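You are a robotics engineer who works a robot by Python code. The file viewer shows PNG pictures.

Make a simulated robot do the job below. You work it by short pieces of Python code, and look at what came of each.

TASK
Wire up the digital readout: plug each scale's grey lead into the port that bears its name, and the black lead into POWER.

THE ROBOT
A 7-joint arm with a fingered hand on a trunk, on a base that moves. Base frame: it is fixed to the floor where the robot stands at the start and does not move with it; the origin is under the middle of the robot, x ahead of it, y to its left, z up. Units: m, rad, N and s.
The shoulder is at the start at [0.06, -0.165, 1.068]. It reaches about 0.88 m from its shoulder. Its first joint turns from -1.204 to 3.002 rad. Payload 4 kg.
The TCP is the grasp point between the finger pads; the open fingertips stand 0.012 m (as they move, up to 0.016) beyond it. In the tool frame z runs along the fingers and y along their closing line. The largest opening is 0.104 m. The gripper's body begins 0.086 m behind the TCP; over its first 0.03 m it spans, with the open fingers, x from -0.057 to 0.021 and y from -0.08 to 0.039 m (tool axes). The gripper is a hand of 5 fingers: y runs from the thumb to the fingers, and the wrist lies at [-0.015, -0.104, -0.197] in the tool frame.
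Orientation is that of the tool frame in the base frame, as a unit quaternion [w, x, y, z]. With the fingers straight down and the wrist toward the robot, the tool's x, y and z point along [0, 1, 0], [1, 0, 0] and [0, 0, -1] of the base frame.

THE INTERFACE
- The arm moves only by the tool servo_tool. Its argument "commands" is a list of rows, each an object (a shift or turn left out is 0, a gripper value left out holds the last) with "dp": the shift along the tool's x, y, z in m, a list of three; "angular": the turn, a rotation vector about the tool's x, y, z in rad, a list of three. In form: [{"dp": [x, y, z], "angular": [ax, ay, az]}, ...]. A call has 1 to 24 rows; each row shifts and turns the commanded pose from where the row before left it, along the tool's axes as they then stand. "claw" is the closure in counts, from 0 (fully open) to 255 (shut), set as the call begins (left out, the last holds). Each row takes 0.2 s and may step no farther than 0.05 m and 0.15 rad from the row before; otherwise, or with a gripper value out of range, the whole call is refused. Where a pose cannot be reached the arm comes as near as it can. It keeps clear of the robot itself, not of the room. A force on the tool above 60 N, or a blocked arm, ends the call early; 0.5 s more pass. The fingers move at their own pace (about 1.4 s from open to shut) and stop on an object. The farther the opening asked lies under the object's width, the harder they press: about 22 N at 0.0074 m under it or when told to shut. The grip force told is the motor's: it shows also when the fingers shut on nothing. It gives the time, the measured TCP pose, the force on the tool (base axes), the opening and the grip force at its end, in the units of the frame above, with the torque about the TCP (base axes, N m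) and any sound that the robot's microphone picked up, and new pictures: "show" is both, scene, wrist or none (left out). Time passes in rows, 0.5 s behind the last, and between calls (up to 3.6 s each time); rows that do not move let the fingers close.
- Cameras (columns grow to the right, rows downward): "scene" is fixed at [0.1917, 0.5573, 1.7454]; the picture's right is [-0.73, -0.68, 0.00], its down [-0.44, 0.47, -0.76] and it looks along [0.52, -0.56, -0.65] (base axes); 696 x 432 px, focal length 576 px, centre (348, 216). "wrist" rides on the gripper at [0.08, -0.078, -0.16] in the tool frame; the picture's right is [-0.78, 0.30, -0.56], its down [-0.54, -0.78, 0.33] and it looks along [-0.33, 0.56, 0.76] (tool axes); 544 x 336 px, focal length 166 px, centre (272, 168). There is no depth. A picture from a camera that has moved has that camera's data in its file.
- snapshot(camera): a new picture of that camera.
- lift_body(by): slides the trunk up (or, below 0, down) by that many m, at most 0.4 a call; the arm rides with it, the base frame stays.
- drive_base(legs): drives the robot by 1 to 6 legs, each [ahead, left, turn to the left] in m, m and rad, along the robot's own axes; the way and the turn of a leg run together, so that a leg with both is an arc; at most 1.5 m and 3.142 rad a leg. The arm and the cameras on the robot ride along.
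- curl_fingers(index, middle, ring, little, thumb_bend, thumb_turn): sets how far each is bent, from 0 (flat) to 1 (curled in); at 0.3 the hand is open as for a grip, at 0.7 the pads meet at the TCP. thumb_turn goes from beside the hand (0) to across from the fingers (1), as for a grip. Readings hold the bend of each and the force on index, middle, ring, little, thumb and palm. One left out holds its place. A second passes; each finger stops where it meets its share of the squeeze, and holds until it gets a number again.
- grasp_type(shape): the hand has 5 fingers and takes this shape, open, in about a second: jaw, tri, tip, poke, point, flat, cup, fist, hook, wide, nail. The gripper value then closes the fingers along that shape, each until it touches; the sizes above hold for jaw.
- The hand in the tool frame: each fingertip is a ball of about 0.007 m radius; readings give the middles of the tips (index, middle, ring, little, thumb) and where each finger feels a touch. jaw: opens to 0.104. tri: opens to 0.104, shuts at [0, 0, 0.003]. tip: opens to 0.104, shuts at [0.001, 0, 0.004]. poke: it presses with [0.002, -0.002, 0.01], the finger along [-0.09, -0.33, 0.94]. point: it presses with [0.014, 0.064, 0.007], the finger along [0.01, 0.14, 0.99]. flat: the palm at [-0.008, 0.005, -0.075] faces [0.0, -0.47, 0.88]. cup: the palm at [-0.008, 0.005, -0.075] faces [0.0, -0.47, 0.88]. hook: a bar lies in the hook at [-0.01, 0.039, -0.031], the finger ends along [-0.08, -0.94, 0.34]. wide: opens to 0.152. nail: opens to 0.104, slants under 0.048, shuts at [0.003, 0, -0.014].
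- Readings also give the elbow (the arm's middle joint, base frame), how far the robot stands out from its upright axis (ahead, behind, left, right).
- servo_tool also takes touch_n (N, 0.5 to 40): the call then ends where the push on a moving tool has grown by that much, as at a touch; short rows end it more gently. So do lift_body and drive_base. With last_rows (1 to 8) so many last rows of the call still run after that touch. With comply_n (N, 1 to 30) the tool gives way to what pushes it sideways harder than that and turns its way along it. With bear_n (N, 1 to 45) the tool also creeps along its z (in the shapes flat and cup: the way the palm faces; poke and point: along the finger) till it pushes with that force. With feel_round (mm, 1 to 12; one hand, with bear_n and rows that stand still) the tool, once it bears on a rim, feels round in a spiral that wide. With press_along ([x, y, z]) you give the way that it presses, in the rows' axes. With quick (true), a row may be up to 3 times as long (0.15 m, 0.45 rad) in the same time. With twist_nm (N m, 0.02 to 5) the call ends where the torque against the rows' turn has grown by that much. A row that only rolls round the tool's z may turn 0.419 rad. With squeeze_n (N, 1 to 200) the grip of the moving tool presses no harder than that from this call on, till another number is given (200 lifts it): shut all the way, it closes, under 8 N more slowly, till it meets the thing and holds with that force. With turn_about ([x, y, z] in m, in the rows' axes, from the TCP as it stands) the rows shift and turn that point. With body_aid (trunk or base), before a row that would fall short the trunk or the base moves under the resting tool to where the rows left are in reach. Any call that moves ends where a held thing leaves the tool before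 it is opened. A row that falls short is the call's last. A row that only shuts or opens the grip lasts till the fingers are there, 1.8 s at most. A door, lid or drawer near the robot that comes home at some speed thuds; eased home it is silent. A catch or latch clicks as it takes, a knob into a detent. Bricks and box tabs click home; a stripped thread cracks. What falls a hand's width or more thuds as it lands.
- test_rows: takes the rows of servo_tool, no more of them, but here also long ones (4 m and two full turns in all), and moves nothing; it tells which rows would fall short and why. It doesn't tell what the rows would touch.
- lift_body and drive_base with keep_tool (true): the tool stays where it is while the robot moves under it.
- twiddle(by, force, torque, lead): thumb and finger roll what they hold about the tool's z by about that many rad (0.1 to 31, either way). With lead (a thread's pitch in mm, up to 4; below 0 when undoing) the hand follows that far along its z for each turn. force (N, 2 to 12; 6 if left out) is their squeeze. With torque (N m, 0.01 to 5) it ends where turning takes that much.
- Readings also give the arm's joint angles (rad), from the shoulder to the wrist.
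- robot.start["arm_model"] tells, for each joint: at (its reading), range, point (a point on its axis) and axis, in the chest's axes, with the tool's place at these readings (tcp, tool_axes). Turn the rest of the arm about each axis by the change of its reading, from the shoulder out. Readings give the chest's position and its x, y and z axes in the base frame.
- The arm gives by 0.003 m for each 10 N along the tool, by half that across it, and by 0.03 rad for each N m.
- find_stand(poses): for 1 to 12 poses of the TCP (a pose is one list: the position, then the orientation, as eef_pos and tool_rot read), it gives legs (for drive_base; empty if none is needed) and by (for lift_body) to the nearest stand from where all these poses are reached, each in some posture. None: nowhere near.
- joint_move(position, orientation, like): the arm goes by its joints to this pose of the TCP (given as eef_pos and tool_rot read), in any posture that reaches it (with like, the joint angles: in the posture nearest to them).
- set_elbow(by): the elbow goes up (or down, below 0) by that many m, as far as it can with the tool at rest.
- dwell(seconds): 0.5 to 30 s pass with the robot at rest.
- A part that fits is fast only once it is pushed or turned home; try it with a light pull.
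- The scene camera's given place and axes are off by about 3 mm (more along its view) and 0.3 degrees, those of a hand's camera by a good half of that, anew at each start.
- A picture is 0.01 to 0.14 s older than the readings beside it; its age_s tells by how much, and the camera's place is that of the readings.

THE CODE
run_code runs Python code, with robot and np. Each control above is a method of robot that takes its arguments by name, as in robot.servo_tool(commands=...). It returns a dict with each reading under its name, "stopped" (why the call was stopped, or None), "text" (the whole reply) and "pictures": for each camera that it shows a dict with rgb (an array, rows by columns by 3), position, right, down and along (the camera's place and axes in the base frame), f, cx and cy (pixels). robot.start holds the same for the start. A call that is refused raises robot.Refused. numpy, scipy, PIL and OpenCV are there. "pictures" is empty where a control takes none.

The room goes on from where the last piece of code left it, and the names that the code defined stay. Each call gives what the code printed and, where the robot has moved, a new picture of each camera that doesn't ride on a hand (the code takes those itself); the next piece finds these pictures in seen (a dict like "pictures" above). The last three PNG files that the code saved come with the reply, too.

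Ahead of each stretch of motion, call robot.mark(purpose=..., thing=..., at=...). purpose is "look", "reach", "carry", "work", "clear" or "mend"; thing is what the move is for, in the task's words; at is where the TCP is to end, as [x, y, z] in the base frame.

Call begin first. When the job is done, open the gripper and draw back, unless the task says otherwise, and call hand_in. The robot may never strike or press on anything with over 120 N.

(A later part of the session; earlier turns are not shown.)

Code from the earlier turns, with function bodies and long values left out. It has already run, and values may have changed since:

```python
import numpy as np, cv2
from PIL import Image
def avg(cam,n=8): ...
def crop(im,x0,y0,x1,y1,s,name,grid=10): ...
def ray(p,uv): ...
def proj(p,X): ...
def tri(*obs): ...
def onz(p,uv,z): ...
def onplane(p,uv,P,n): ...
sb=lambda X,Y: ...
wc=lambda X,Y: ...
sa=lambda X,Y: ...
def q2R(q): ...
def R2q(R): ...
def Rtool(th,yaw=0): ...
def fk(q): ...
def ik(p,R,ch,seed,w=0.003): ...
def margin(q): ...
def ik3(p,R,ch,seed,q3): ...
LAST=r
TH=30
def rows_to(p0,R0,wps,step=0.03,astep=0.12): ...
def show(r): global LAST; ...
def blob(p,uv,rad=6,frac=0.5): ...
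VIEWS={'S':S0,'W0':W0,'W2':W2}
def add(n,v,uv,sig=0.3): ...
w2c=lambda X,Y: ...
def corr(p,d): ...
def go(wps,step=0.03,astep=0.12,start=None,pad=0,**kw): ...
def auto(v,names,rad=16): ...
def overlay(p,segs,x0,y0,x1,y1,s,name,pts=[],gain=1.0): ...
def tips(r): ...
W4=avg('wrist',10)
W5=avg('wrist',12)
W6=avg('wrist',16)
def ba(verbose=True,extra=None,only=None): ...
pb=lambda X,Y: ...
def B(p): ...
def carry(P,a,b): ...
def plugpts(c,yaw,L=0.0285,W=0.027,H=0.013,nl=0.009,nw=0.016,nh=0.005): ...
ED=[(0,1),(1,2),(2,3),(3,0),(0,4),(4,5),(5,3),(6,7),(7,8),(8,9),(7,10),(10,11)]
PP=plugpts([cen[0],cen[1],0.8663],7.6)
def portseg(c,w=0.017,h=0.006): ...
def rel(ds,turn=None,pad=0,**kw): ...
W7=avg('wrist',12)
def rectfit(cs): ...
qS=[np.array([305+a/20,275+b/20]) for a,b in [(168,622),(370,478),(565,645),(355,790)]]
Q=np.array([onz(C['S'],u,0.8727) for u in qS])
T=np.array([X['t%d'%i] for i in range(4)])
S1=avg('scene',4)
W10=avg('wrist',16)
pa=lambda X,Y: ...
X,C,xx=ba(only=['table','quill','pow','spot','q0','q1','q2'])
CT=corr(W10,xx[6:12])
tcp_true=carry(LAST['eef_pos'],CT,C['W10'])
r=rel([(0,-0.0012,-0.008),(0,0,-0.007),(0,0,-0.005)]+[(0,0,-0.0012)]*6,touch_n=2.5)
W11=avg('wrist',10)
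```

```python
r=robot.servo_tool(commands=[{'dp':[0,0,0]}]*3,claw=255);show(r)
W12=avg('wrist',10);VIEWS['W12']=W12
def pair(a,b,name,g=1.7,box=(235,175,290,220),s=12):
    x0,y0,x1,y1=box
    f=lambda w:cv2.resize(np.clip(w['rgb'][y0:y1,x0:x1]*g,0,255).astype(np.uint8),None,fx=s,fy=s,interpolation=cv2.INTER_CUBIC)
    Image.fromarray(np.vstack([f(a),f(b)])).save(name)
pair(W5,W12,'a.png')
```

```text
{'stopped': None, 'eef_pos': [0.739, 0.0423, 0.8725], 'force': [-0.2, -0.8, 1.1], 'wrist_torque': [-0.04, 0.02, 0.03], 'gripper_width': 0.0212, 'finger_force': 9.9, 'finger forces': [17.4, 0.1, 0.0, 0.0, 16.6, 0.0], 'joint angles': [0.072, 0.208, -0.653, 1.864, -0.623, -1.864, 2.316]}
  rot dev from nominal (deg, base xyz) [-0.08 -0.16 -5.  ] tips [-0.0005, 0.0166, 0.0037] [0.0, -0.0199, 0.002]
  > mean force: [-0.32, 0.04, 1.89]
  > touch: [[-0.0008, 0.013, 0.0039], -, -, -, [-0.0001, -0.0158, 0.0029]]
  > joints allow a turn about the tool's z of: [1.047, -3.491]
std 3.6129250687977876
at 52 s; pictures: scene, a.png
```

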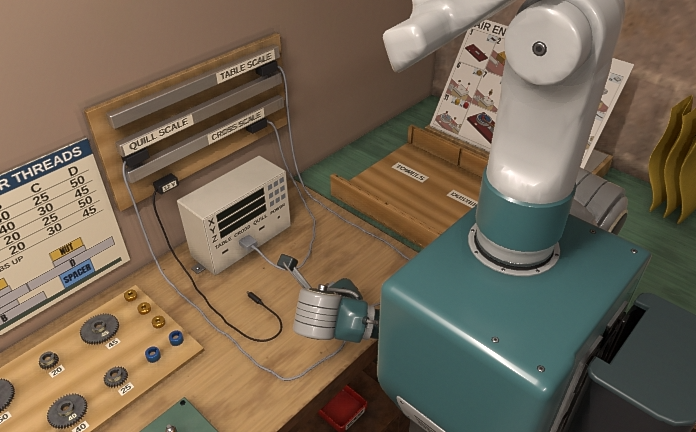

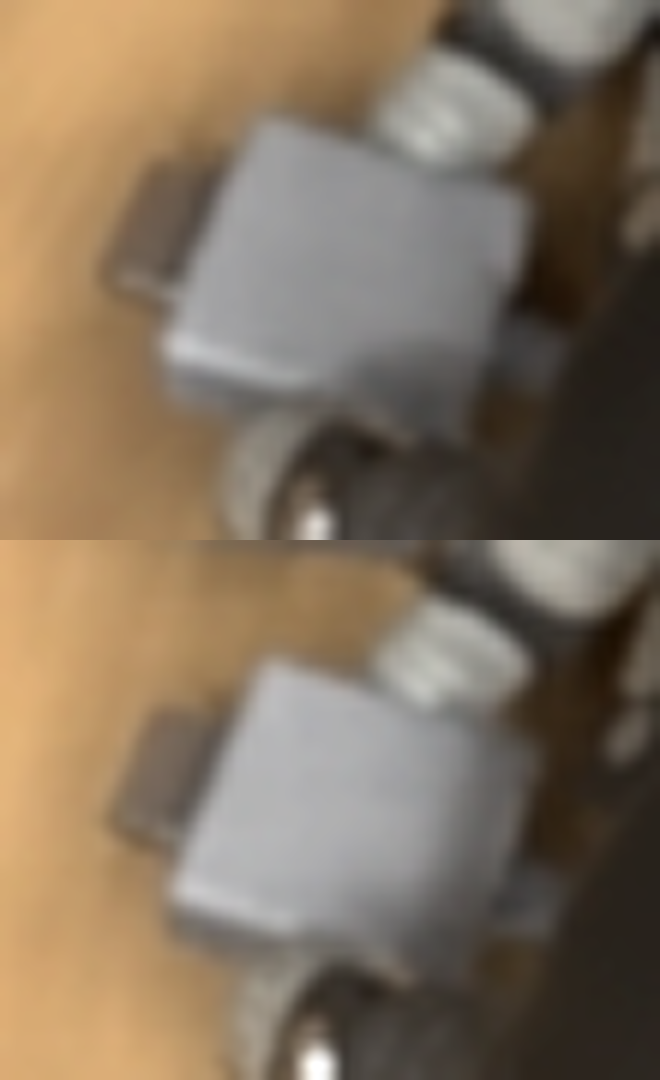

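```python
robot.mark(purpose='carry',thing="quill scale's grey lead",at=[0.958,-0.003,0.916])
r=go([((0.741,0.042,0.892),Rtool(TH,-5),0.010),((0.765,0.034,0.922),Rtool(TH,-4),0.02),((0.87,0.000,0.926),Rtool(TH,-1),0.022),((0.91,-0.0035,0.917),Rtool(TH,-0.3),0.015),((0.927,-0.0035,0.916),Rtool(TH,-0.3),0.012)])
W13=avg('wrist',16);VIEWS['W13']=W13
crop(W13['rgb'],0,0,544,336,2,'c.png',0)
overlay(corr(W13,xx[6:12]),portseg(X['quill'],0.016,0.0055),195,150,305,250,10,'b.png',gain=1.5)
pair(W12,W13,'a.png')
```

```text
{'stopped': None, 'eef_pos': [0.9279, -0.0054, 0.9152], 'force': [-0.5, 0.1, -1.0], 'wrist_torque': [-0.01, 0.01, -0.04], 'gripper_width': 0.0243, 'finger_force': 9.9, 'finger forces': [9.4, 0.0, 0.0, 0.1, 9.4, 0.1], 'joint angles': [0.504, 0.178, -0.504, 1.412, -0.414, -1.639, 2.115]}
  rot dev from nominal (deg, base xyz) [ 0.4  -0.02 -0.6 ] tips [0.0008, 0.0173, 0.0041] [0.0011, -0.0208, 0.0032]
  > touch: [[0.0008, 0.0122, 0.0038], -, -, -, [0.0014, -0.0156, 0.003]]
  > joints allow a turn about the tool's z of: [2.269, -6.283]
std 3.621230372656766
at 55 s; pictures: scene, c.png, b.png, a.png
```

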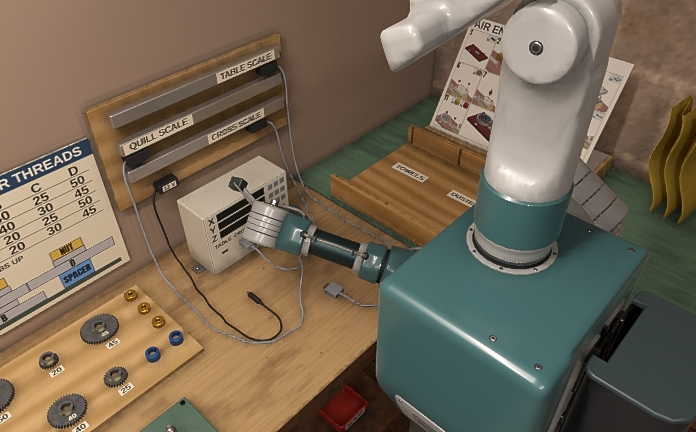

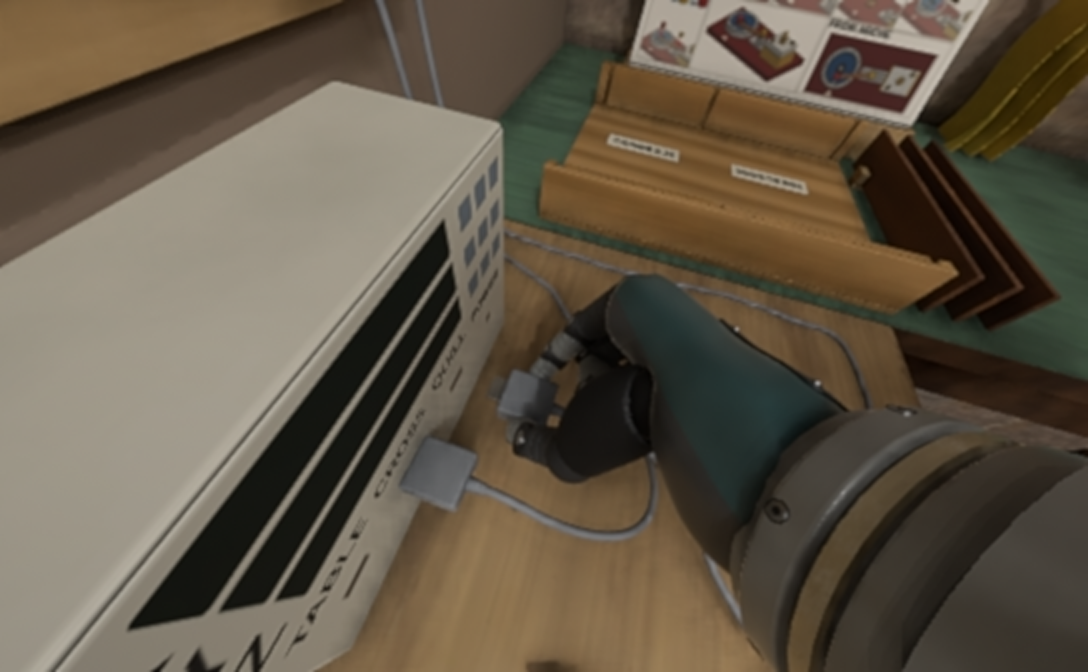

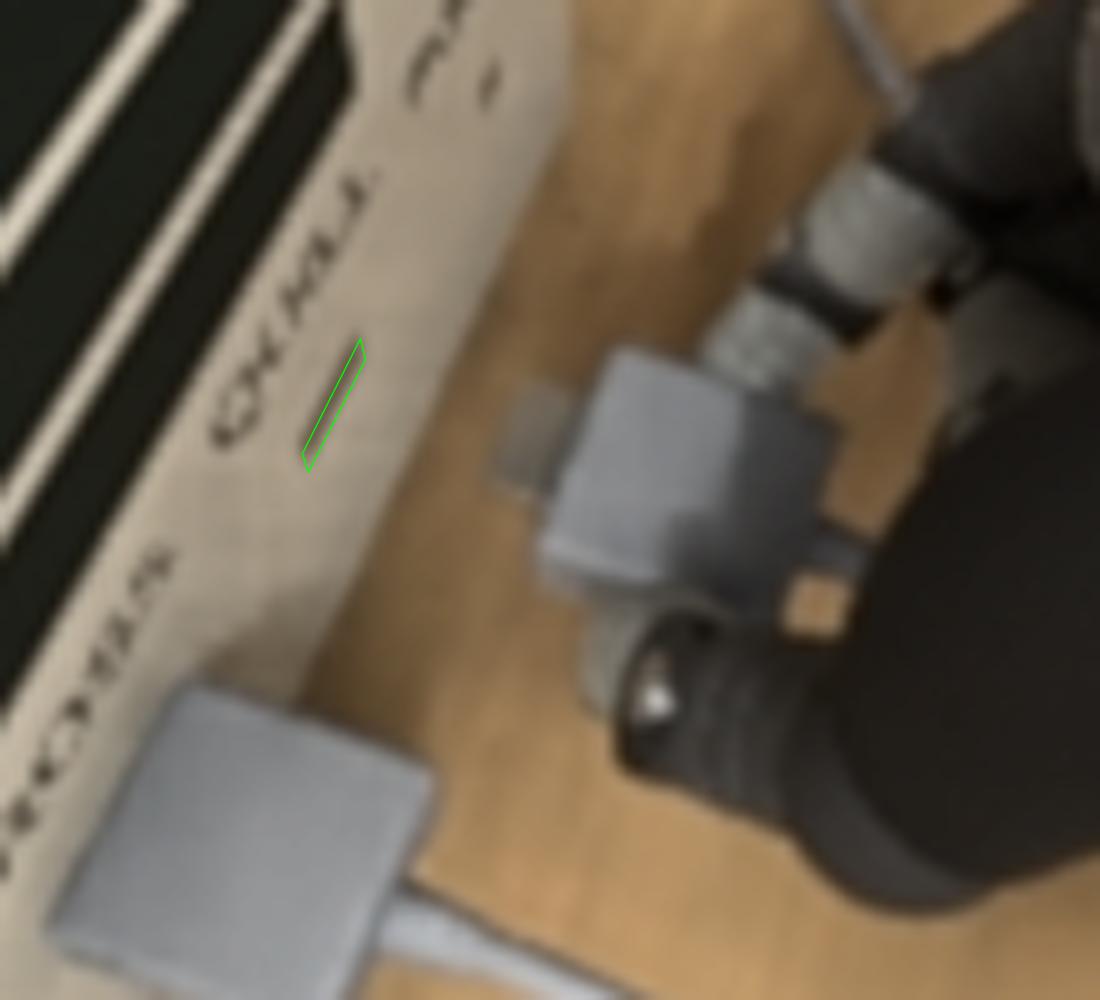

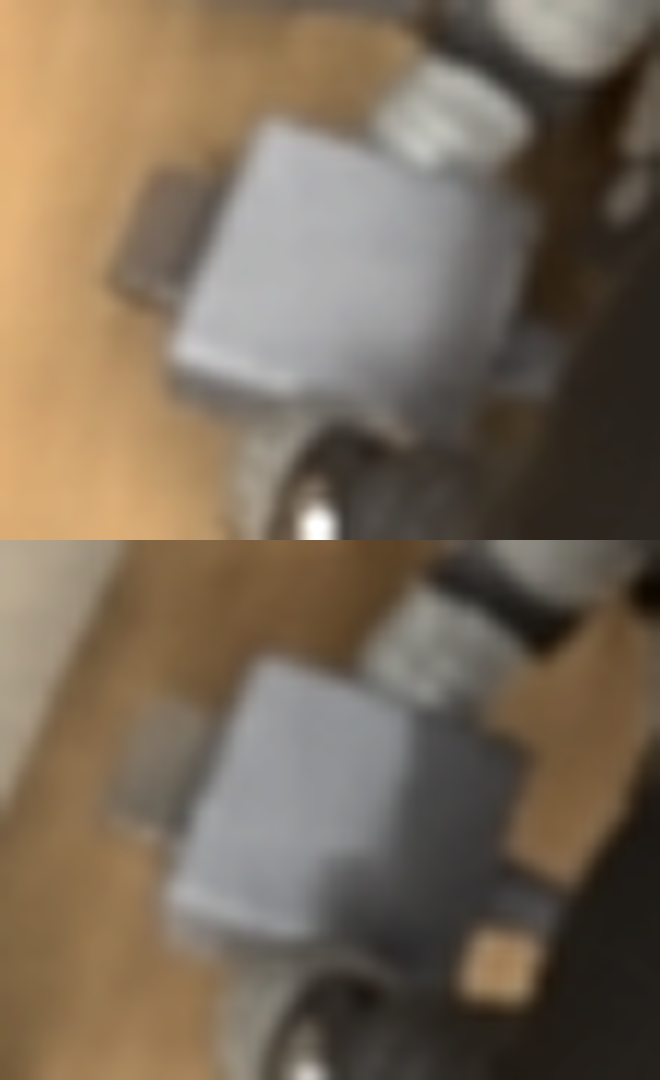

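```python
def ports_in(v,names):
    p=corr(VIEWS[v],xx[6:12])
    for n in names:
        uv=proj(p,X[n]);b=blob(VIEWS[v],uv,3 if n=='pow' else 14 if n=='table' else 9,0.45);add(n,v,b,0.25);print(n,b,(b-uv).round(2))
ports_in('W13',['table','quill','pow'])
auto('W13',['k0','k1','k2','k3','k4','k5','k6','k7'],9)
auto('W6',['k0','k3','k6'],8)
auto('W12',['table','quill','pow','k6','k7','k8','spot'],20)
X,C,xx=ba(only=['table','cross','quill','pow','k0','k3','k4','k6'])
# same nose place in the camera frame as with the first plug
N=carry(PP,C['W4'],C['W6']);print('first plug: d',X['cross']-N[13])
N=carry(PP,C['W4'],C['W13']);print('now: d',X['quill']-N[13],'dir',(N[13]-N[12])/np.linalg.norm(N[13]-N[12]))
print('grasp heights by view',[carry(r_,corr(VIEWS[v],xx[6:12]),C[v]) for v,r_ in [('W4',[0.7898,-0.1029,0.8723]),('W12',[0.739,0.0423,0.8725])]])
overlay(C['W13'],[(N[a],N[b]) for a,b in ED]+portseg(X['quill'],0.016,0.0055),215,172,290,222,15,'b.png',gain=1.6)
```

```text
table [178.2967 288.2534] [-0.54 -0.49]
quill [228.163  189.6611] [-0.27 -0.79]
pow [243.9574 158.5879] [-0.24 -0.59]
k0 [ 0.07 -0.96]; k1 [ 0.07 -1.2 ]; k2 [-0.37 -1.03]; k3 [-0.24 -0.71]; k4 [-0.34 -0.59]; k5 [-0.28 -0.53]; k6 [-0.28 -0.68]; k7 [-0.39 -0.63]; 
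k0 [0.17 0.5 ]; k3 [-0.28  0.97]; k6 [-0.18  0.86]; 
quill [-1.09 -0.11]; pow [-0.85 -0.23]; k6 [-1.24 -0.45]; k7 [-1.09 -0.34]; k8 [-1.   -0.43]; spot [-0.81  0.04]; 
scene [-0.0009 -0.0003  0.0002 -0.0009 -0.0033  0.0024] wrist [ 0.0006  0.0003  0.0002  0.0011  0.0015 -0.0006] cost 16.361680184317983
table [0.977  0.0964 0.91  ] {'S': [-0.0, -0.0], 'W0': [-0.1, -0.1], 'W6': [-0.0, 0.1], 'W10': [0.0, -0.1], 'W13': [0.0, -0.0]}
cross [0.977  0.0463 0.91  ] {'S': [-0.1, 0.1], 'W0': [0.1, 0.0], 'W2': [0.0, -0.0], 'W6': [0.1, -0.0]}
quill [ 0.977  -0.0037  0.91  ] {'S': [-0.1, 0.0], 'W0': [0.0, -0.0], 'W2': [0.0, 0.0], 'W3': [0.0, -0.1], 'W4': [-0.0, -0.1], 'W6': [-0.0, 0.1], 'W10': [0.1, -0.1], 'W13': [-0.0, 0.2], 'W12': [0.0, -0.1]}
pow [ 0.977  -0.0538  0.91  ] {'S': [-0.1, 0.1], 'W0': [0.2, 0.0], 'W2': [0.1, 0.0], 'W3': [-0.0, 0.0], 'W4': [-0.0, -0.0], 'W6': [0.1, -0.2], 'W10': [0.0, -0.0], 'W13': [-0.0, 0.0], 'W12': [-0.0, -0.0]}
k0 [ 0.9773 -0.0398  1.0025] {'S': [0.1, -0.1], 'W2': [-0.0, -0.0], 'W13': [0.0, -0.1], 'W6': [-0.0, 0.2]}
k3 [ 0.9773 -0.0398  0.98  ] {'S': [0.1, -0.0], 'W2': [-0.0, 0.1], 'W10': [-0.0, 0.1], 'W13': [-0.1, 0.0], 'W6': [0.1, -0.2]}
k4 [ 0.9773 -0.0562  0.98  ] {'S': [0.0, 0.0], 'W2': [-0.0, 0.0], 'W3': [0.0, 0.0], 'W10': [-0.1, 0.0], 'W13': [0.0, -0.1]}
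k6 [ 0.9774 -0.0398  0.9576] {'S': [0.0, -0.0], 'W2': [-0.0, 0.0], 'W3': [-0.0, 0.0], 'W10': [-0.0, 0.0], 'W13': [-0.0, 0.0], 'W6': [-0.0, -0.2], 'W12': [0.0, 0.0]}
first plug: d [ 0.0227  0.0009 -0.0002]
now: d [0.0223 0.0022 0.0007] dir [ 1.     -0.0001 -0.0029]
grasp heights by view [array([ 0.7897, -0.1029,  0.8718]), array([0.7387, 0.0421, 0.8724])]
at 55 s; pictures: b.png
```

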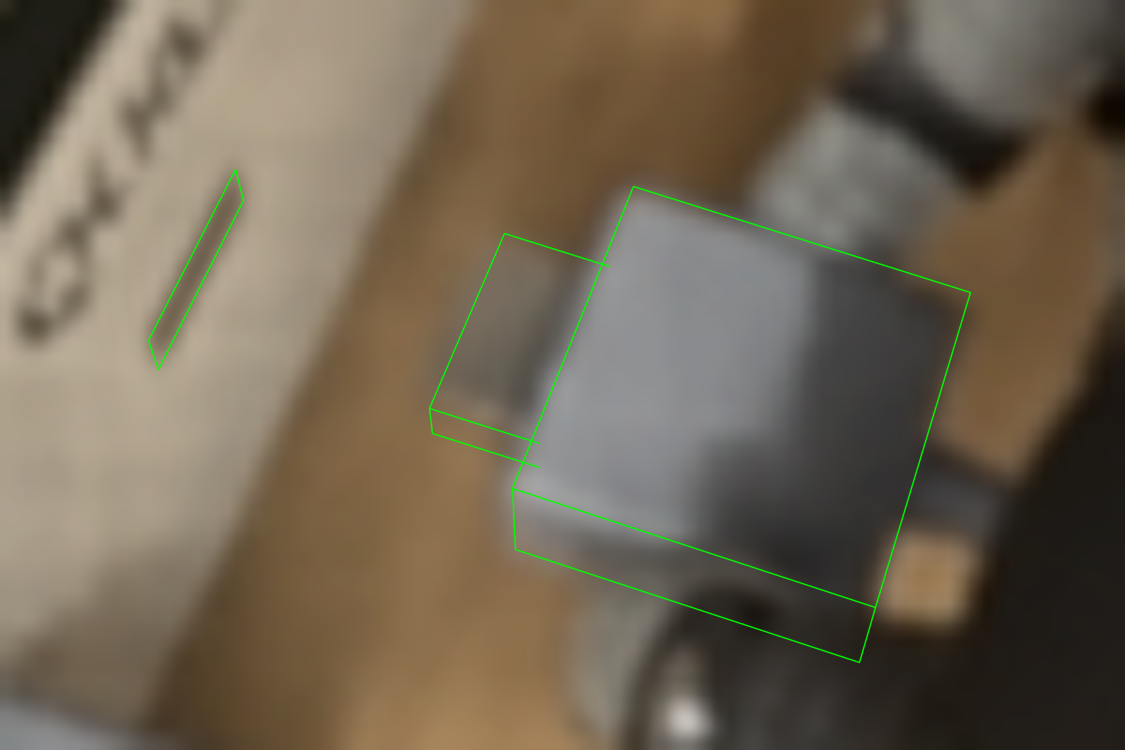

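```python
robot.mark(purpose='work',thing="quill scale's grey lead into port QUILL",at=[0.958,-0.003,0.916])
r=rel([(0.009,0.0022,0.0005),(0.009,0,0)]+[(0.0012,0,0)]*13,turn=(-0.3,0,0.5),touch_n=4)
W14=avg('wrist',12)
pair(W7,W14,'a.png',g=1.9,box=(232,175,292,222))
```

```text
{'stopped': "stopped in row 11: the force on the tool changed by as much as was asked; the commanded pose now lies on the row's line, as far along as the tool got", 'eef_pos': [0.9519, -0.0017, 0.9173], 'force': [-2.9, -0.7, -0.8], 'wrist_torque': [-0.01, 0.01, 0.02], 'gripper_width': 0.0211, 'finger_force': 20.0, 'finger forces': [17.7, 0.1, 0.1, 0.1, 17.4, 0.0], 'joint angles': [0.571, 0.147, -0.504, 1.297, -0.417, -1.592, 2.108]}
  rot dev from nominal (deg, base xyz) [-0.22  0.2  -0.06] tips [0.0004, 0.0168, 0.0043] [0.0012, -0.0202, 0.0033]
  > touch: [[0.0006, 0.0128, 0.0044], -, -, -, [0.0012, -0.0148, 0.0026]]
  > joints allow a turn about the tool's z of: [1.92, -6.283]
  > stopped in row 11: the force on the tool changed by as much as was asked; the commanded pose now lies on the row's line, as far along as the tool got
std 3.5447086080969226
at 58 s; pictures: scene, a.png
```

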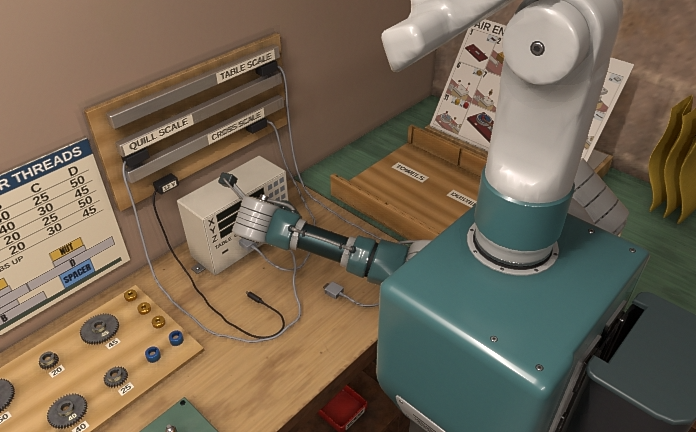

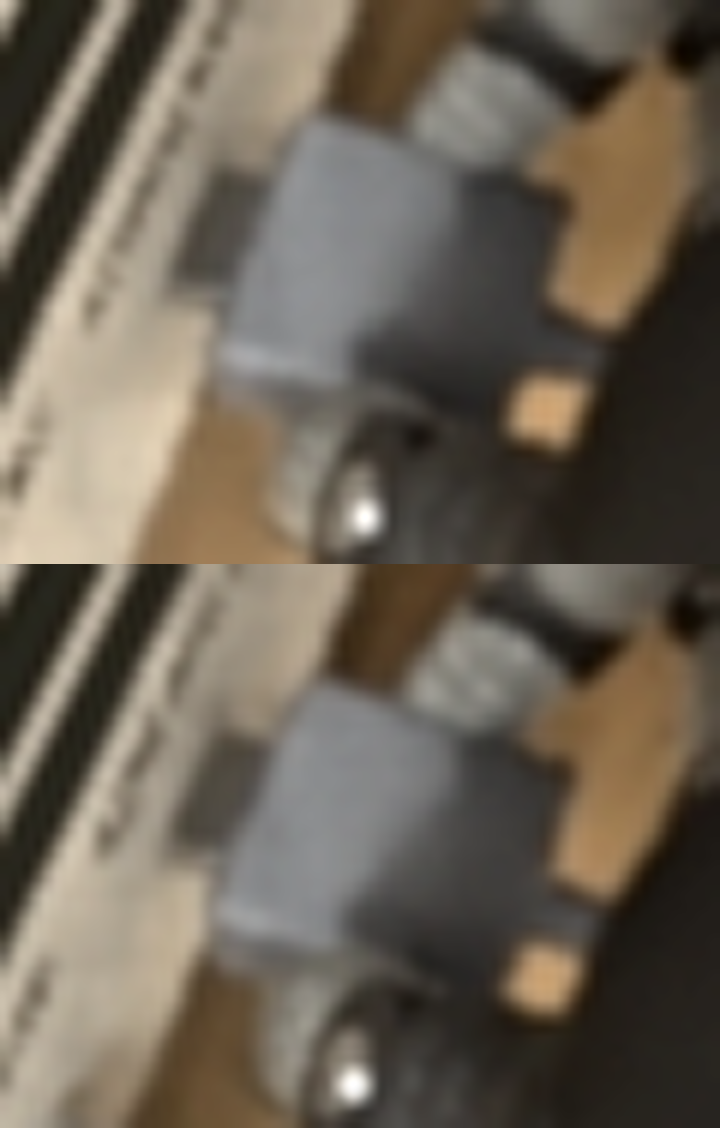

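```python
r=rel([(0.001,0,0)]*12,touch_n=13)
W15=avg('wrist',8)
if 'snap' in r['text']:
    f=-r['force'][0]
    d=(f+3.0)/1.66
    r=rel([(-d/6000,0,0)]*6,pad=3)
    W16=avg('wrist',8)
    pair(W15,W16,'a.png',g=1.9,box=(225,175,292,235),s=9)
else:
    pair(W14,W15,'a.png',g=1.9,box=(232,175,292,222))
```

```text
{'stopped': None, 'eef_pos': [0.9608, -0.0031, 0.9153], 'force': [-11.3, -0.2, -0.1], 'wrist_torque': [-0.03, 0.05, -0.06], 'gripper_width': 0.0206, 'finger_force': 21.9, 'finger forces': [21.4, 0.1, 0.1, 0.1, 20.7, 0.0], 'joint angles': [0.602, 0.133, -0.501, 1.237, -0.417, -1.573, 2.11]}
  rot dev from nominal (deg, base xyz) [-0.3   0.45 -0.2 ] tips [0.0004, 0.0168, 0.0043] [-0.001, -0.0194, 0.0024]
  > touch: [[-0.0004, 0.0136, 0.0035], -, -, -, [-0.001, -0.0136, 0.0019]]
  > joints allow a turn about the tool's z of: [1.745, -6.283]
  > heard: snap
std 4.138036189619626
{'stopped': None, 'eef_pos': [0.9586, -0.0019, 0.9158], 'force': [1.9, -2.0, -3.4], 'wrist_torque': [-0.03, -0.01, 0.09], 'gripper_width': 0.0207, 'finger_force': 21.7, 'finger forces': [20.7, 0.0, 0.0, 0.0, 18.7, 0.0], 'joint angles': [0.579, 0.14, -0.501, 1.278, -0.422, -1.581, 2.108]}
  rot dev from nominal (deg, base xyz) [-0.28  0.09  0.16] tips [0.0004, 0.0168, 0.0043] [0.0019, -0.0194, 0.0011]
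  > mean force: [2.11, -1.53, -3.19]
  > touch: [[0.0003, 0.014, 0.0041], -, -, -, [0.0022, -0.014, 0.0027]]
  > joints allow a turn about the tool's z of: [1.745, -6.283]
std 4.551426545723111
at 63 s; pictures: scene, a.png
```

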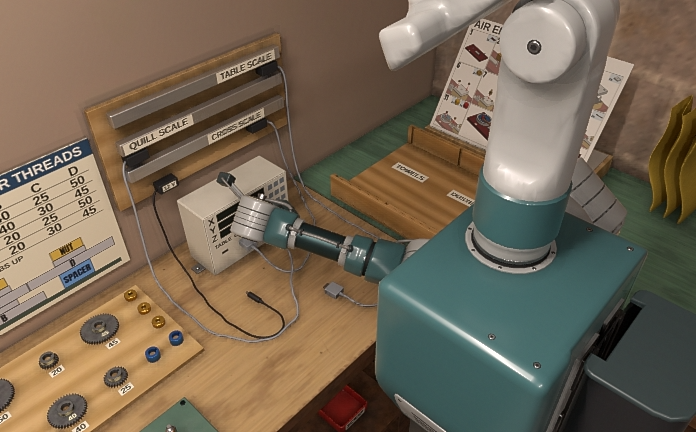

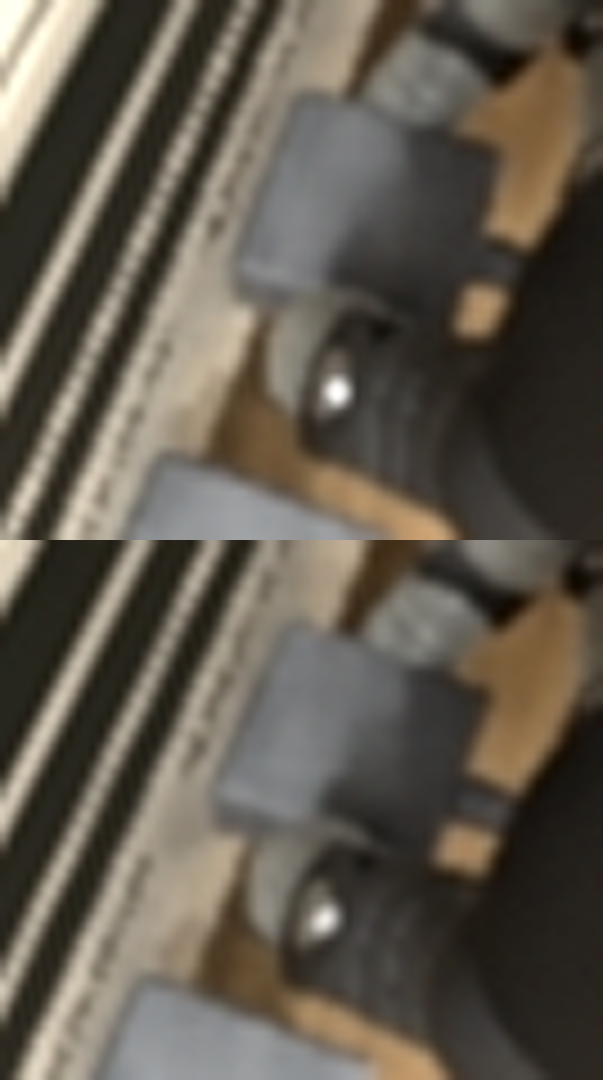

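```python
robot.mark(purpose='clear',thing="quill scale's grey lead",at=[0.935,-0.003,0.95])
r=rel([(0.0007,-0.0005,-0.0006),(0.0006,-0.0005,-0.0006)],pad=1,claw=172)
assert r['gripper_width']>0.029
r0=LAST
robot.mark(purpose='reach',thing="table scale's grey lead",at=[0.757,-0.007,0.872])
y=LAST['eef_pos'][1]
r=go([((0.951,y,0.934),Rtool(TH,0),0.010),((0.92,y,0.955),Rtool(TH,1),0.02),((0.80,-0.006,0.945),Rtool(TH,5),0.03),((0.763,-0.007,0.92),Rtool(TH,7.2),0.022),((0.757,-0.007,0.897),Rtool(TH,7.2),0.012)])
W17=avg('wrist',16);VIEWS['W17']=W17
crop(W17['rgb'],0,0,544,336,2,'c.png',0)
T=np.array([X['t%d'%i] for i in range(4)])
overlay(corr(W17,xx[6:12]),[(T[i],T[i-1]) for i in range(4)],225,160,305,240,13,'a.png',[(t,0.0075) for t in tips(LAST)],1.6)
```

```text
{'stopped': None, 'eef_pos': [0.9579, -0.0029, 0.9159], 'force': [-0.1, -0.2, 0.4], 'wrist_torque': [0.0, -0.02, 0.01], 'gripper_width': 0.0321, 'finger_force': 0.0, 'finger forces': [0.0, 0.1, 0.1, 0.0, 0.0, 0.0], 'joint angles': [0.581, 0.14, -0.499, 1.274, -0.421, -1.578, 2.108]}
  rot dev from nominal (deg, base xyz) [-0.14  0.2   0.08] tips [-0.0004, 0.0235, 0.0038] [0.0009, -0.0243, 0.0026]
  > joints allow a turn about the tool's z of: [1.745, -6.283]
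{'stopped': None, 'eef_pos': [0.7569, -0.0069, 0.897], 'force': [-0.5, -0.1, 0.1], 'wrist_torque': [0.0, -0.01, -0.04], 'gripper_width': 0.0331, 'finger_force': 0.0, 'finger forces': [0.0, 0.0, 0.1, 0.1, 0.0, 0.0], 'joint angles': [0.031, 0.387, -0.541, 2.012, -0.459, -1.698, 2.122]}
  rot dev from nominal (deg, base xyz) [ 0.18 -0.19  7.29] tips [-0.0004, 0.0235, 0.0038] [0.0001, -0.0249, 0.0025]
  > joints allow a turn about the tool's z of: [1.047, -6.283]
std 3.5380129949706625
at 67 s; pictures: scene, c.png, a.png
```

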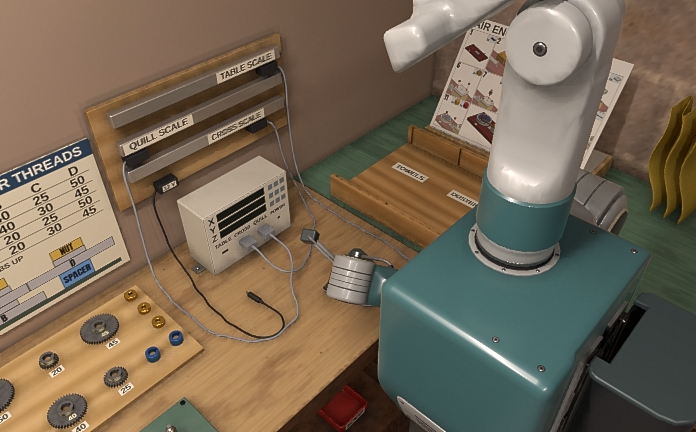

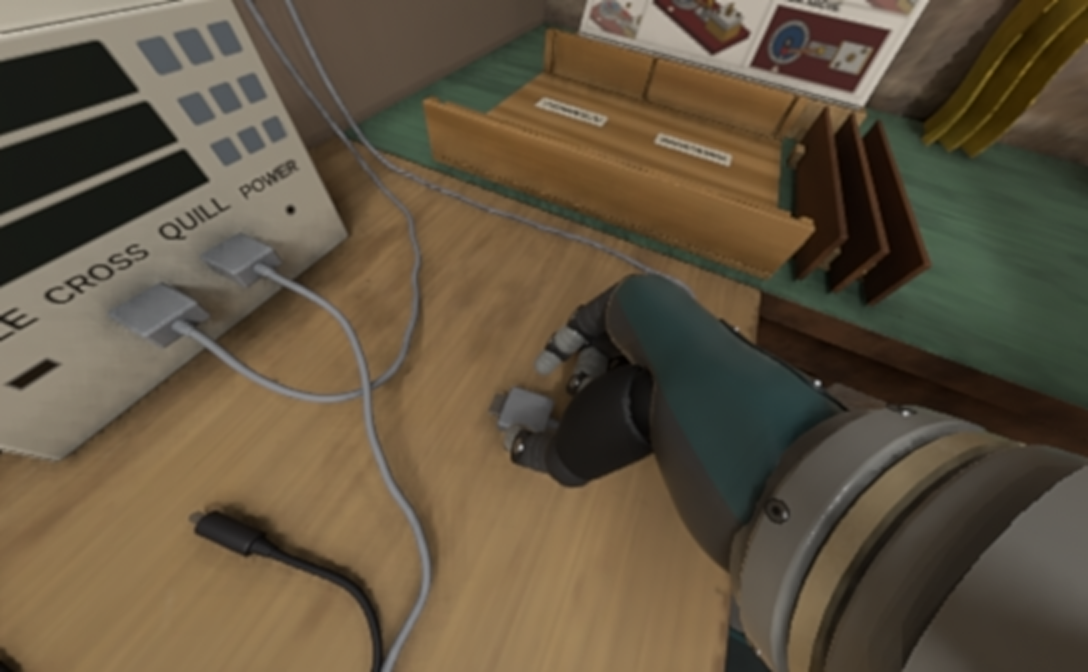

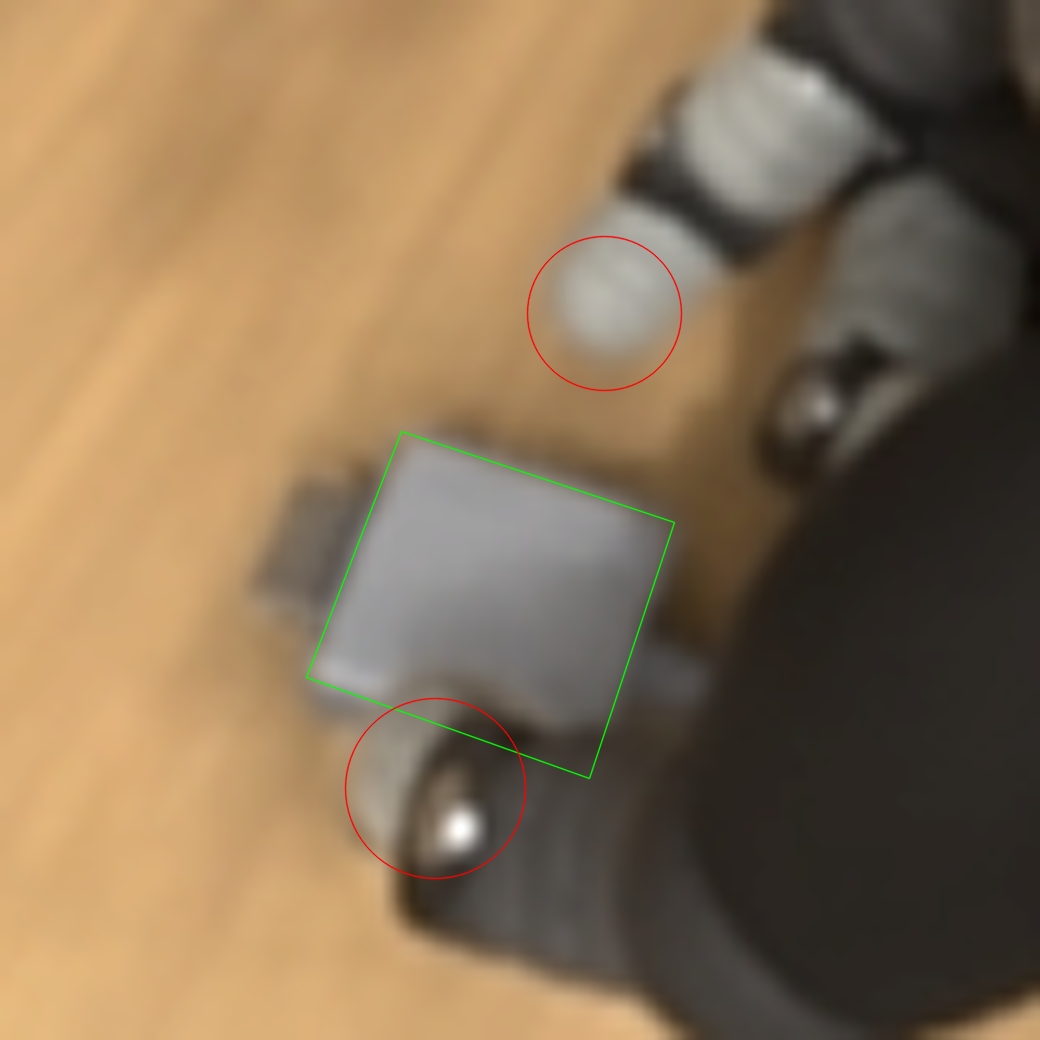

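```python
r=rel([(0,-0.0008,-0.008),(0,0,-0.007),(0,0,-0.005)]+[(0,0,-0.0012)]*6,touch_n=2.5,claw=160)
W18=avg('wrist',8)
assert abs(r['eef_pos'][2]-0.8722)<0.002
r=robot.servo_tool(commands=[{'dp':[0,0,0]}]*3,claw=255);show(r)
W19=avg('wrist',10);VIEWS['W19']=W19;G3=r
pair(W12,W19,'a.png')
```

```text
{'stopped': "stopped in row 9: the force on the tool changed by as much as was asked; the commanded pose now lies on the row's line, as far along as the tool got", 'eef_pos': [0.757, -0.0086, 0.8725], 'force': [0.2, -0.9, 0.3], 'wrist_torque': [0.02, 0.0, -0.01], 'gripper_width': 0.0377, 'finger_force': 0.0, 'finger forces': [0.0, 0.0, 0.0, 0.0, 0.1, 0.1], 'joint angles': [0.012, 0.379, -0.543, 1.95, -0.475, -1.635, 2.155]}
  rot dev from nominal (deg, base xyz) [ 0.18 -0.19  7.29] tips [0.0003, 0.0266, 0.0041] [0.0002, -0.027, 0.0032]
  > joints allow a turn about the tool's z of: [1.396, -6.283]
  > stopped in row 9: the force on the tool changed by as much as was asked; the commanded pose now lies on the row's line, as far along as the tool got
std 3.161036918442896
{'stopped': None, 'eef_pos': [0.757, -0.0085, 0.8725], 'force': [0.1, 0.2, -1.0], 'wrist_torque': [-0.01, -0.01, -0.01], 'gripper_width': 0.0196, 'finger_force': 22.0, 'finger forces': [20.2, 0.0, 0.0, 0.1, 20.2, 0.1], 'joint angles': [0.012, 0.379, -0.543, 1.95, -0.475, -1.634, 2.157]}
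  rot dev from nominal (deg, base xyz) [ 0.18 -0.19  7.29] tips [0.0005, 0.0165, 0.0038] [-0.0001, -0.0199, 0.0031]
  > mean force: [0.02, -0.17, 0.06]
  > touch: [[0.0007, 0.0137, 0.0033], -, -, -, [0.0001, -0.0145, 0.0033]]
  > joints allow a turn about the tool's z of: [1.396, -6.283]
std 4.142495197572959
at 72 s; pictures: scene, a.png
```

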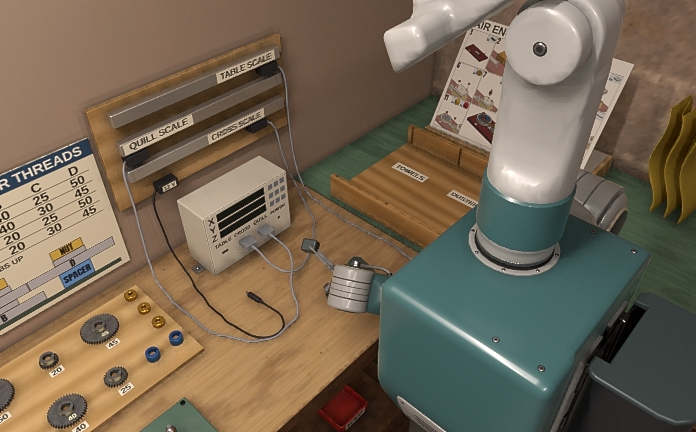

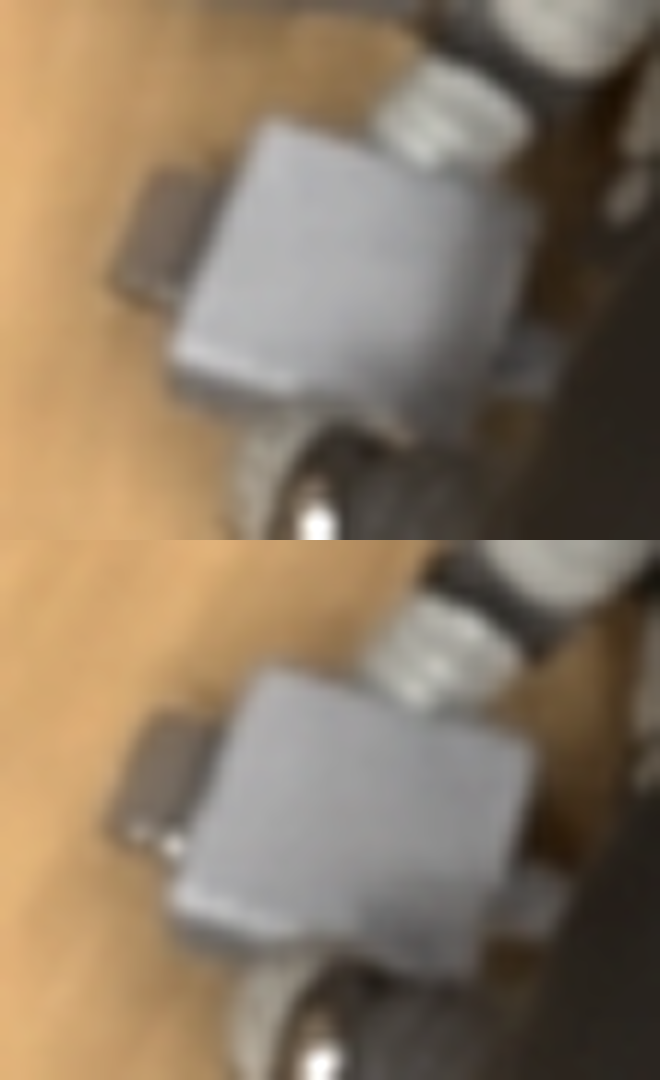

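```python
robot.mark(purpose='carry',thing="table scale's grey lead",at=[0.958,0.097,0.916])
r=go([((0.760,-0.007,0.893),Rtool(TH,7),0.011),((0.785,0.006,0.928),Rtool(TH,6),0.022),((0.885,0.085,0.932),Rtool(TH,1),0.022),((0.912,0.097,0.918),Rtool(TH,-0.2),0.017),((0.927,0.097,0.916),Rtool(TH,-0.2),0.011)])
W20=avg('wrist',16);VIEWS['W20']=W20
crop(W20['rgb'],0,0,544,336,2,'c.png',0)
overlay(corr(W20,xx[6:12]),portseg(X['table'],0.016,0.0055),195,140,305,240,10,'b.png',gain=1.5)
pair(W13,W20,'a.png')
```

```text
{'stopped': None, 'eef_pos': [0.9275, 0.097, 0.9163], 'force': [-0.5, -0.8, -0.2], 'wrist_torque': [0.0, 0.05, -0.02], 'gripper_width': 0.0196, 'finger_force': 22.3, 'finger forces': [20.0, 0.0, 0.0, 0.1, 20.1, 0.1], 'joint angles': [0.557, -0.028, -0.581, 1.276, -0.541, -1.7, 2.189]}
  rot dev from nominal (deg, base xyz) [-0.16  0.23 -0.28] tips [0.0005, 0.0165, 0.0038] [-0.0001, -0.0199, 0.0031]
  > touch: [[0.0013, 0.0131, 0.0036], -, -, -, [0.0004, -0.0151, 0.0024]]
  > joints allow a turn about the tool's z of: [1.396, -6.283]
std 4.11488759377438
at 75 s; pictures: scene, c.png, b.png, a.png
```

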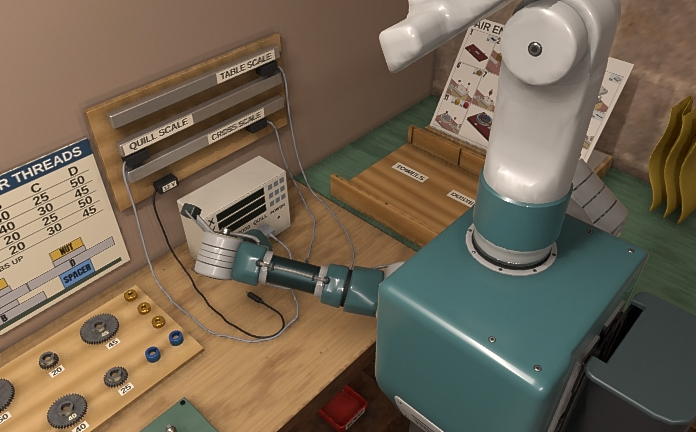

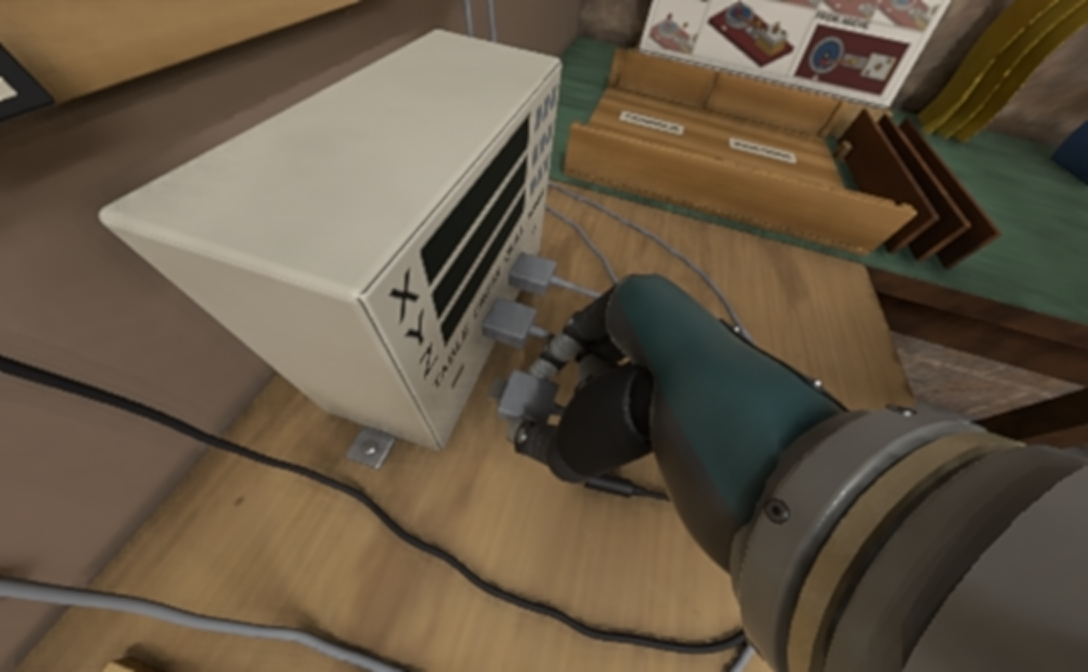

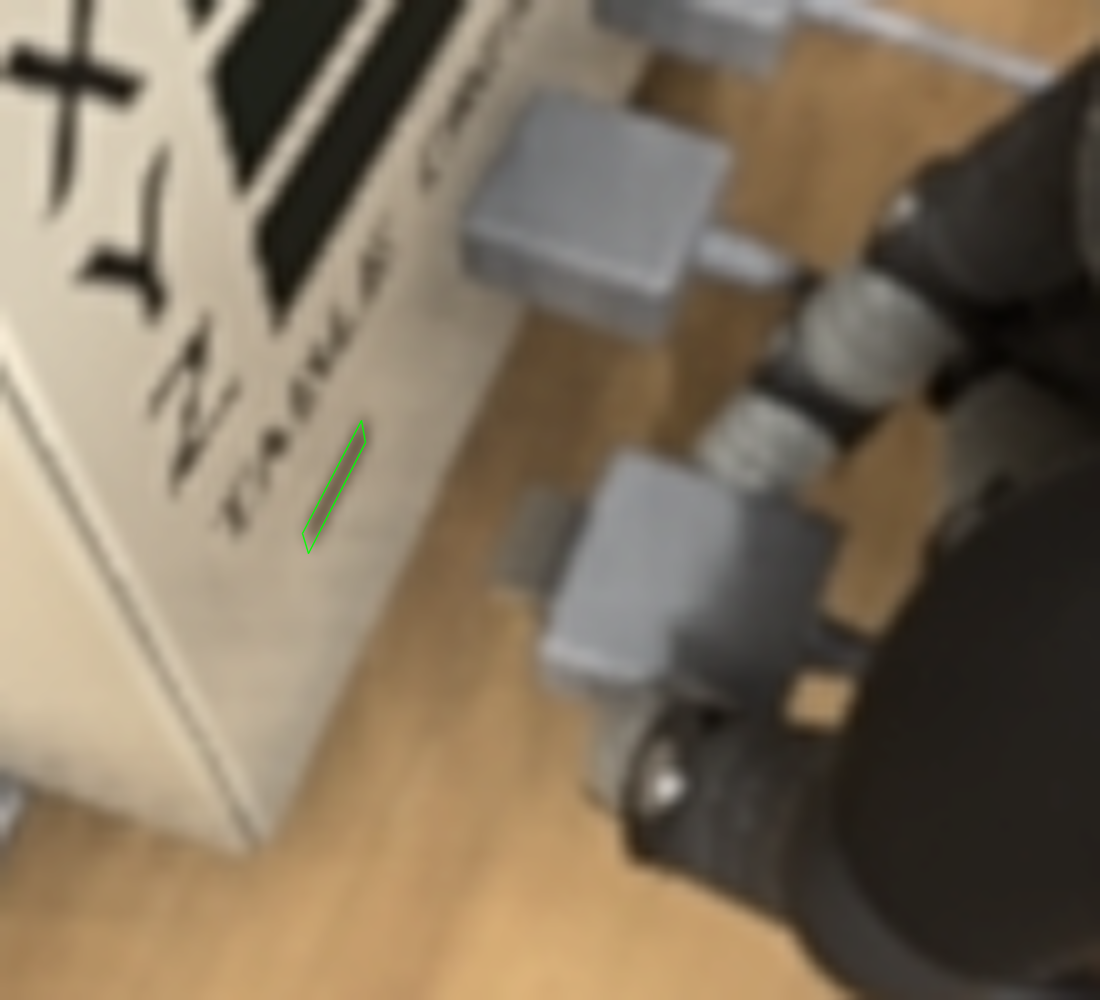

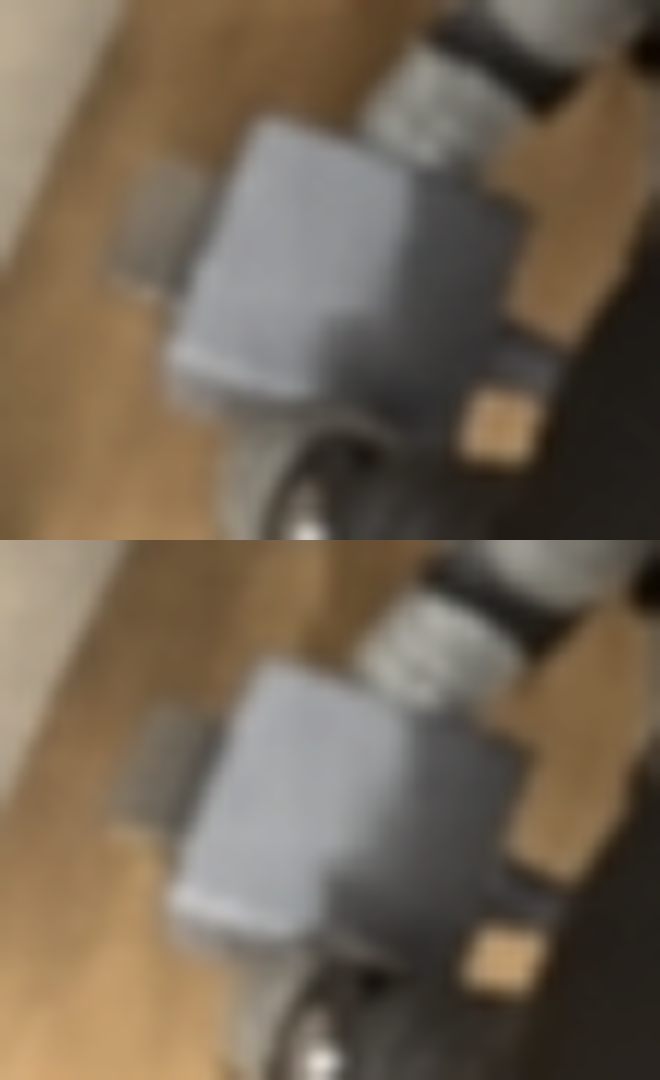

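```python
ports_in('W20',['table','pow'])
auto('W20',['k0','k3','k6'],5)
add('screw','W6',blob({'rgb':255-W6['rgb']},(159,268),3),0.5)
X,C,xx=ba(only=['table','pow','k0','k3','k6'])
N=carry(PP,C['W4'],C['W20']);d=X['table']-N[13];print('now: d',d,'dir',(N[13]-N[12])/np.linalg.norm(N[13]-N[12]))
assert abs(d[1])<0.002 and abs(d[2])<0.0015
robot.mark(purpose='work',thing="table scale's grey lead into port TABLE",at=[0.958,0.097,0.916])
r=rel([(0.009,d[1],d[2]-0.0002),(0.009,0,0)]+[(0.0012,0,0)]*13,turn=(0,0,0.3),touch_n=4)
W21=avg('wrist',12)
pair(W14,W21,'a.png',g=1.9,box=(232,175,292,222))
```

```text
table [229.0133 187.8969] [ 0.55 -0.68]
pow [266.994  114.9598] [0.02 0.12]
k0 [ 1.55 -1.07]; k3 [0.1  0.41]; k6 [ 1.13 -1.23]; 
scene [-0.0008 -0.0003  0.0008 -0.0009 -0.0033  0.0027] wrist [ 0.0006  0.0004  0.0001  0.0013  0.0013 -0.0006] cost 34.57383790317275
table [0.9769 0.0963 0.9103] {'S': [-0.0, -0.0], 'W0': [-0.0, -0.1], 'W6': [-0.0, 0.1], 'W10': [0.0, -0.1], 'W13': [0.0, -0.1], 'W20': [-0.0, 0.1]}
pow [ 0.977  -0.0537  0.9103] {'S': [-0.1, 0.1], 'W0': [0.2, 0.0], 'W2': [0.0, 0.0], 'W3': [-0.0, 0.0], 'W4': [-0.0, -0.0], 'W6': [-0.0, -0.2], 'W10': [0.0, -0.0], 'W13': [-0.1, 0.1], 'W12': [-0.0, 0.1], 'W20': [0.4, -0.5]}
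k0 [ 0.9769 -0.0396  1.003 ] {'S': [0.1, -0.1], 'W2': [-0.1, -0.0], 'W13': [0.2, -0.2], 'W6': [0.2, 0.1], 'W20': [-0.5, 0.4]}
k3 [ 0.9773 -0.0397  0.9801] {'S': [0.0, -0.0], 'W2': [0.0, 0.1], 'W10': [-0.0, 0.2], 'W13': [-0.3, 0.1], 'W6': [-0.1, -0.1], 'W20': [0.5, -0.9]}
k6 [ 0.977  -0.0397  0.9581] {'S': [0.1, -0.0], 'W2': [-0.0, 0.0], 'W3': [-0.1, -0.0], 'W10': [0.0, -0.1], 'W13': [0.1, -0.0], 'W6': [0.1, -0.2], 'W12': [0.1, -0.1], 'W20': [-0.3, 0.7]}
now: d [0.0222 0.0003 0.0019] dir [ 0.9999  0.0093 -0.0076]
Traceback (most recent call last):
  File "code36", line 6, in <module>
    assert abs(d[1])<0.002 and abs(d[2])<0.0015
           ^^^^^^^^^^^^^^^^^^^^^^^^^^^^^^^^^^^^
AssertionError
at 75 s; pictures: none, as the robot has not moved
```

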